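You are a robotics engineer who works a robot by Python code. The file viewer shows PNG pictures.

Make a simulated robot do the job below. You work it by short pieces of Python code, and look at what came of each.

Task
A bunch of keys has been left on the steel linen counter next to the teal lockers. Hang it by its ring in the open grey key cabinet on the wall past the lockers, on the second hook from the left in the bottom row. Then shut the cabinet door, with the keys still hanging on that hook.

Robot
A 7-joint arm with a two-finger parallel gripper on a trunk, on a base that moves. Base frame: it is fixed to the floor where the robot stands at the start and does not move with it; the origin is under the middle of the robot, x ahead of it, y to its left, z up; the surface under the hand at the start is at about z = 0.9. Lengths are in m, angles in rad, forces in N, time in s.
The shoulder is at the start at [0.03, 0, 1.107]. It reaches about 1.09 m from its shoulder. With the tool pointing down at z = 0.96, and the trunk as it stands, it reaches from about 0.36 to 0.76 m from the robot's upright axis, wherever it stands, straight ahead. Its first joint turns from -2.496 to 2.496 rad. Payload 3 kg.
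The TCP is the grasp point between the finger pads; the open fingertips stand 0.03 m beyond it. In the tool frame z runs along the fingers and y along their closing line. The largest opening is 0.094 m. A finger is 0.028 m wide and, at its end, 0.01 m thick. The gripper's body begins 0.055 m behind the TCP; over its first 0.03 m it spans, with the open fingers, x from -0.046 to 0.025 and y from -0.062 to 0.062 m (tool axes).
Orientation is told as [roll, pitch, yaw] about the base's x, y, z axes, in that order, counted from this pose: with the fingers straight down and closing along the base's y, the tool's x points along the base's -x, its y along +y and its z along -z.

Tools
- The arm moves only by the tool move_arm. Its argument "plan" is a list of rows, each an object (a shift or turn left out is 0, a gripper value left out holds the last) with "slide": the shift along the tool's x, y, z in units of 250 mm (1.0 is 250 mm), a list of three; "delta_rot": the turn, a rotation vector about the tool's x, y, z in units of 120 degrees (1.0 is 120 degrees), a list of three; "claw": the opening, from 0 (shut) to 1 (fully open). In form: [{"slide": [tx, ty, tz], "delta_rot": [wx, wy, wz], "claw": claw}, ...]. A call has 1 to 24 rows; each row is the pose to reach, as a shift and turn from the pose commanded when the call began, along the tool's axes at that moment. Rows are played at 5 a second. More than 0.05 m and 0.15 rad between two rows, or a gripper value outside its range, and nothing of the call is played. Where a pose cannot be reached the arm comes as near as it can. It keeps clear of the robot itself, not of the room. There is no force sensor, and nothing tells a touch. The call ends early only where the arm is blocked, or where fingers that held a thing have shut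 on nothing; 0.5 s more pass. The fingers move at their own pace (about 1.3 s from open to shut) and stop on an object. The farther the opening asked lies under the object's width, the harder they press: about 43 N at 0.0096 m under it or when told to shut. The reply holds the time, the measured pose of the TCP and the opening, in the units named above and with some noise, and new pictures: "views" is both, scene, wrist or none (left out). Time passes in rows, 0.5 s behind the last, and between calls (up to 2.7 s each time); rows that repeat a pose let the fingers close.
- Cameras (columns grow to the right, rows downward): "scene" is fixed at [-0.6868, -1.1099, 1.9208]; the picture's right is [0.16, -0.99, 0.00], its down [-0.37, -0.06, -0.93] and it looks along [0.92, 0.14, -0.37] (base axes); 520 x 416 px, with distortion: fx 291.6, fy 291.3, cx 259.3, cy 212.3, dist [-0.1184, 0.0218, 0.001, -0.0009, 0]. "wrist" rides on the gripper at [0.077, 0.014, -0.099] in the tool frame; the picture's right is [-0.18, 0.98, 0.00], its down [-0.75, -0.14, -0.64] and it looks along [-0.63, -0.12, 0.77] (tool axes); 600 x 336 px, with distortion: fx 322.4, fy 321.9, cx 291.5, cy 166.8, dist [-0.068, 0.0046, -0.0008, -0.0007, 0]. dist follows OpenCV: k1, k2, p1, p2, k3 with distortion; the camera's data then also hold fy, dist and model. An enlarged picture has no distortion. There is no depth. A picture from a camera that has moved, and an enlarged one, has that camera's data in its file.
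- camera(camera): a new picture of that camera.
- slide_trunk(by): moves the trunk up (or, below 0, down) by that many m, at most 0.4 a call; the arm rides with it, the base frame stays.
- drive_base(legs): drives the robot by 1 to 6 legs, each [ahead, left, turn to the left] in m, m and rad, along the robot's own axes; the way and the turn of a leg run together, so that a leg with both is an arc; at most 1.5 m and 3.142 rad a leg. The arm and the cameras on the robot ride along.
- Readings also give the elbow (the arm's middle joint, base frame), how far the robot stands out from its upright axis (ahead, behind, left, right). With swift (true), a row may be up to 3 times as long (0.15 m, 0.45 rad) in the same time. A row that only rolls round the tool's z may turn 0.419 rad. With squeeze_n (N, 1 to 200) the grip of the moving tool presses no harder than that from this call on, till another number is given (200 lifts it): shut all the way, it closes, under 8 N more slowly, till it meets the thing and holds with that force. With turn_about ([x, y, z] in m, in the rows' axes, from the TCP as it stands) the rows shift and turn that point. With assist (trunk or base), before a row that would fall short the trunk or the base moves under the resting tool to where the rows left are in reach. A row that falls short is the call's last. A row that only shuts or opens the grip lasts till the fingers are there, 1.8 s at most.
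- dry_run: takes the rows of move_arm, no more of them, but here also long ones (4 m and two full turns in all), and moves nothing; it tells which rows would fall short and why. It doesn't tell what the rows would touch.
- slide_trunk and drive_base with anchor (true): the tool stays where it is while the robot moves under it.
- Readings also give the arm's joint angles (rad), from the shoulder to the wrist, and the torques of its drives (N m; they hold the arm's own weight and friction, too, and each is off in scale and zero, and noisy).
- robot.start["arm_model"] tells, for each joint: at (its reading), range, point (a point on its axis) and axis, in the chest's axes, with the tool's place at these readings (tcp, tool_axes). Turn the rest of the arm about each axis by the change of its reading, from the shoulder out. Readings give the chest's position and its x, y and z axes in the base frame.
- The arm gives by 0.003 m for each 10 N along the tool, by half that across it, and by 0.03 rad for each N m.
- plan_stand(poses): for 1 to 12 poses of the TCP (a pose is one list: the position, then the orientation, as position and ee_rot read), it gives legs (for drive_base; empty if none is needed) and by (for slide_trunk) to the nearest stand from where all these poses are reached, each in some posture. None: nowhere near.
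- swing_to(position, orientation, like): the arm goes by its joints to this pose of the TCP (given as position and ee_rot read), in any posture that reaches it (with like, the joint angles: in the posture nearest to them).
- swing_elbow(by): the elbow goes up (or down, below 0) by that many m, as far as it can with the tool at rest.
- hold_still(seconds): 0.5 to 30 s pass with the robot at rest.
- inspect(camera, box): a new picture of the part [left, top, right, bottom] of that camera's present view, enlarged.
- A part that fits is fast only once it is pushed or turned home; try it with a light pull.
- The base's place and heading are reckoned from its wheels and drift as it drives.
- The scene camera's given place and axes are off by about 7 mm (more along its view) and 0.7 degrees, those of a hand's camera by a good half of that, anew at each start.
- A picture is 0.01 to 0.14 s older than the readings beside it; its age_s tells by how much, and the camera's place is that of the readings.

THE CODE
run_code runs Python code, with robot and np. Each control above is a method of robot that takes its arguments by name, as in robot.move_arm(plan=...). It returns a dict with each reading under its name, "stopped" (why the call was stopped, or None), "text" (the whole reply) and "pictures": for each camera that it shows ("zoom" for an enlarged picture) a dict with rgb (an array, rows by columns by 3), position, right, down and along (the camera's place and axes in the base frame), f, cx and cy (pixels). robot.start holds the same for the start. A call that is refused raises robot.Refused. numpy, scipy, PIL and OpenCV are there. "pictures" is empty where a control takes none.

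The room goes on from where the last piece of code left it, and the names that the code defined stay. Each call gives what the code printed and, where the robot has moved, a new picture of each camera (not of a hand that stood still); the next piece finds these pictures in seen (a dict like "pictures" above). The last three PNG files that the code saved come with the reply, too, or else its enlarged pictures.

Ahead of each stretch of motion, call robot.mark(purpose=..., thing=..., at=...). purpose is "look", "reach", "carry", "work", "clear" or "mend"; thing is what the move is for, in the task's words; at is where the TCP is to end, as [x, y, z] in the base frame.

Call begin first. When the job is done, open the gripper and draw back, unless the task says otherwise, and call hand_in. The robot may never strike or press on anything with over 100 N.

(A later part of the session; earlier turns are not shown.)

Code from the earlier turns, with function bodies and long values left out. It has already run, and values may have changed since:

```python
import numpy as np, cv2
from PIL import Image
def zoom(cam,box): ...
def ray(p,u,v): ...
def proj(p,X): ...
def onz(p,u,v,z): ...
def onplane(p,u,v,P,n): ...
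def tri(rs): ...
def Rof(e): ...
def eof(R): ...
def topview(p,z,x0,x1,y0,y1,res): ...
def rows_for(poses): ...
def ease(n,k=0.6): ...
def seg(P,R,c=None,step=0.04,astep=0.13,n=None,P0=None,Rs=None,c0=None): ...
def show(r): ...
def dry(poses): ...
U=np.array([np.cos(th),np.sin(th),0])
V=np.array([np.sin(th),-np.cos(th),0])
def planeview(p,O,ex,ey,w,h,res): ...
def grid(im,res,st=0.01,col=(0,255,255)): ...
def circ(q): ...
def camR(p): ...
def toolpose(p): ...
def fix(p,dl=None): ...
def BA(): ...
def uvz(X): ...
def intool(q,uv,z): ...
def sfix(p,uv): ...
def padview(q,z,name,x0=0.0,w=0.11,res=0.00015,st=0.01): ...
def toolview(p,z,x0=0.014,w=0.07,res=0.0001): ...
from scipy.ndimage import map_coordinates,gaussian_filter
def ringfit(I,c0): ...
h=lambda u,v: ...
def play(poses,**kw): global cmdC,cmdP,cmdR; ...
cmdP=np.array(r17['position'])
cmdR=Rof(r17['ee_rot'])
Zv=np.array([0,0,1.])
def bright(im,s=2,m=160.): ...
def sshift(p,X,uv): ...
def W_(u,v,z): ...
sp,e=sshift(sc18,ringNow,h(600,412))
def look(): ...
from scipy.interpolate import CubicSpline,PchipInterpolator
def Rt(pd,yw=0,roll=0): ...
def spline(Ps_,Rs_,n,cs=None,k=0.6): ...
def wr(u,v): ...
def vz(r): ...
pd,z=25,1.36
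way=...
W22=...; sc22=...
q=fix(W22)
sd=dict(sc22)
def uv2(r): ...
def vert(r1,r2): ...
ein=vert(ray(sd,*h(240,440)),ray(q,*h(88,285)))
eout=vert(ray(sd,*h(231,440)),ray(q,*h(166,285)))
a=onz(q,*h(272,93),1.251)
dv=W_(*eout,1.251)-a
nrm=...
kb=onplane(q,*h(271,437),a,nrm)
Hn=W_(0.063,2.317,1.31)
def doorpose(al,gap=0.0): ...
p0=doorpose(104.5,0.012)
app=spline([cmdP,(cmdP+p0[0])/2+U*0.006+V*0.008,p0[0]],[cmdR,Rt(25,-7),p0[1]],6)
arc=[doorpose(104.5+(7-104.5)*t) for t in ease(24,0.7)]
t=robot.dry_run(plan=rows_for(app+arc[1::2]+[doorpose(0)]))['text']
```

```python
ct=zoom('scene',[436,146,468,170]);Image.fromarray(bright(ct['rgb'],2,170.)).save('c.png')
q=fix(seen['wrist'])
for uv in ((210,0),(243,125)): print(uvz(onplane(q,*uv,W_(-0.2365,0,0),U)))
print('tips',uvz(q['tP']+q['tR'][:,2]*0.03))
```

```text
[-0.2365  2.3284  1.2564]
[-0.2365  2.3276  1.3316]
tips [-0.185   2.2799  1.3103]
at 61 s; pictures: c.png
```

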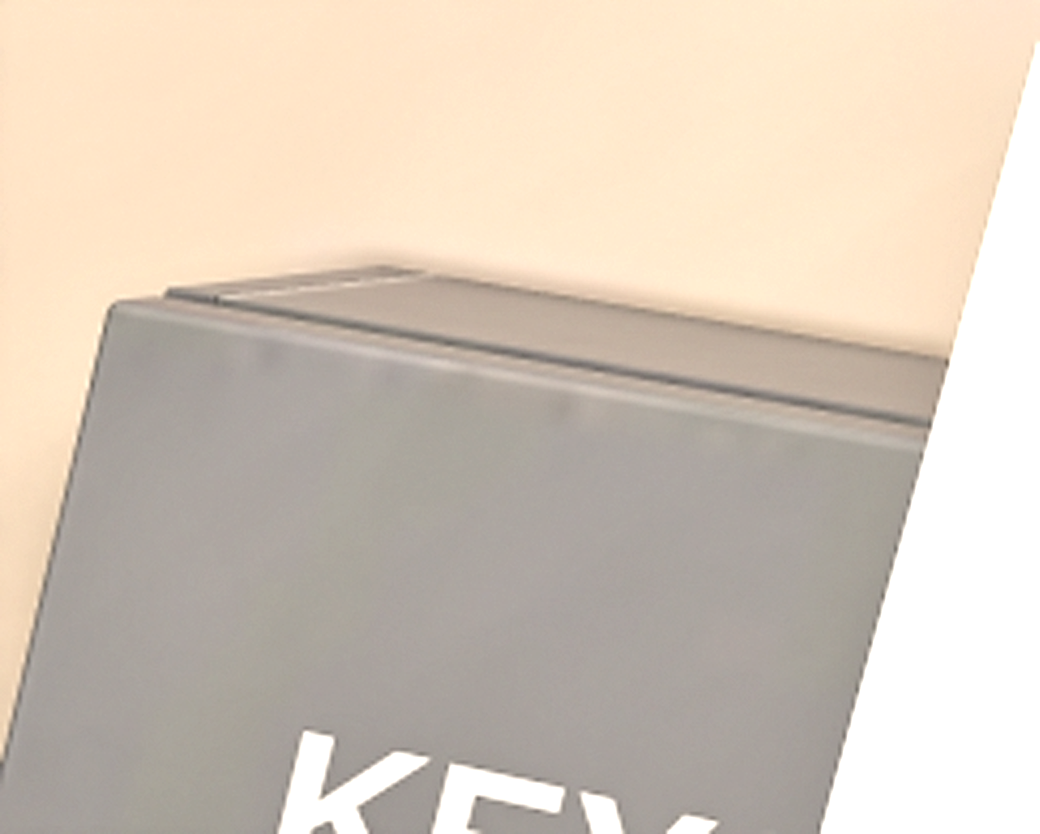

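```python
I=np.mean([zoom('scene',[436,146,468,170])['rgb'].mean(2) for i in range(3)],0)
for x in (120,160,200,250,300,350,400,445):
    y0=150+(x-107)*(211-150)/(462-107);ys=np.arange(-8,18,1.0)
    prof=np.mean([map_coordinates(I,[y0+ys+dx*0.172,np.full(len(ys),x+dx)],order=1) for dx in range(-8,9)],0)
    print(x,np.round(prof).astype(int))
Image.fromarray(bright(seen['wrist']['rgb'],1,255.)).save('a.png')
```

```text
120 [106 108 109 114 119 114  96  78  68  67  78  94 106 108 106 103 101 103
 108 112 113 111 107 102  99  98]
160 [107 108 109 110 109 101  90  78  69  68  79  95 106 109 108 107 108 110
 114 118 118 116 111 106 102 101]
200 [108 109 110 111 109 101  90  78  70  69  80  96 107 111 109 106 105 107
 114 120 122 120 114 109 104 102]
250 [110 111 111 112 110 102  89  76  66  66  77  94 108 112 110 107 106 108
 115 121 124 122 117 110 105 103]
300 [111 111 112 112 109 101  88  76  68  67  78  94 107 110 108 106 104 107
 114 121 125 124 119 113 108 105]
350 [111 111 112 112 108 101  90  79  70  69  79  94 107 111 110 108 106 107
 110 112 114 113 110 105 101  98]
400 [109 109 110 110 108 100  88  75  66  65  76  94 107 112 111 109 108 110
 114 117 118 117 114 108 103  99]
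445 [107 107 107 107 105  97  87  75  67  65  75  91 102 105 104 103 103 105
 108 111 112 112 109 105 100  97]
at 61 s; pictures: a.png
```

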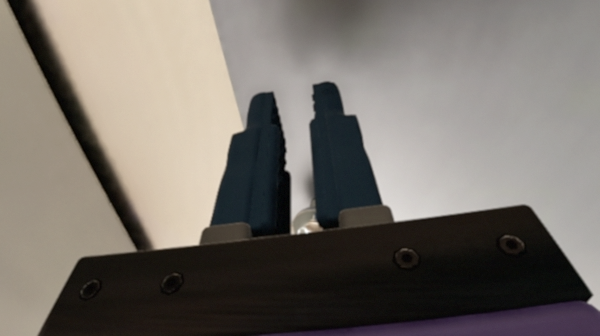

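```python
Pe=W_(-0.15,2.11,1.33)
path=seg(Pe,Rt(22,-10),1.0,n=6)
t=robot.dry_run(plan=rows_for(path))['text'];print(t)
if t.startswith('every'):
    robot.mark(purpose='clear',thing='cabinet door',at=Pe.tolist())
    r25=play(path)
    ce=zoom('scene',[400,140,480,220])
```

```text
every row is in reach
stopped None
time 63.3
position [0.9571, -1.8865, 1.3302]
ee_rot [-0.008, -1.187, -1.195]
gripper_width 0.0939
joint angles [0.141, 0.049, 0.096, 0.571, 0.14, -0.162, -0.307]
joint torques [0.33, -12.97, 0.52, -5.16, -0.26, -0.76, -0.16]
elbow [0.7969, -1.5434, 1.5814]
robot x, y, heading [0.7321, -1.3074, -1.038]
trunk travel left (down, up) [-0.199, 0.191]
stands out [0.657, 0.287, 0.27, 0.264]
err [-0.0011 -0.0006  0.0002] [-0.0013  0.0027  0.0019]
chest axes: [[0.5094, -0.8605, -0.0016], [0.8605, 0.5094, -0.0001], [0.0009, -0.0013, 1.0]]
at 63 s; pictures: scene, wrist, 156_zoom.png
```

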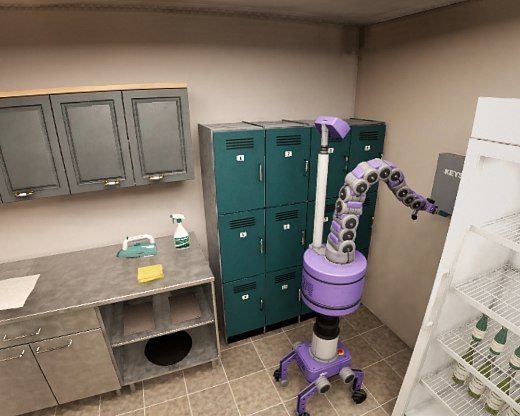

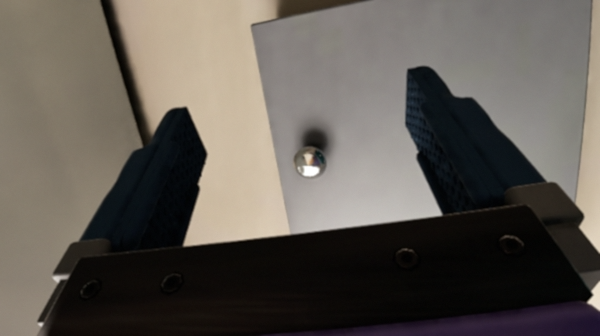

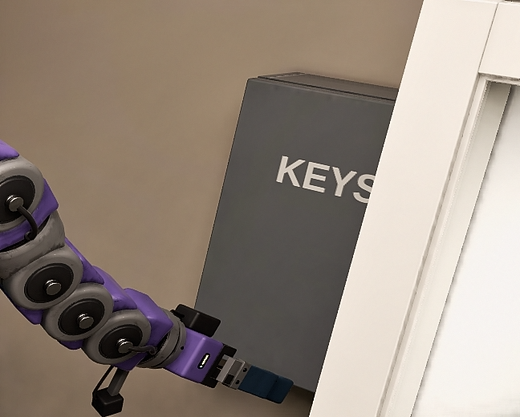

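Request:
hand_in()

```text
Handed in.
```

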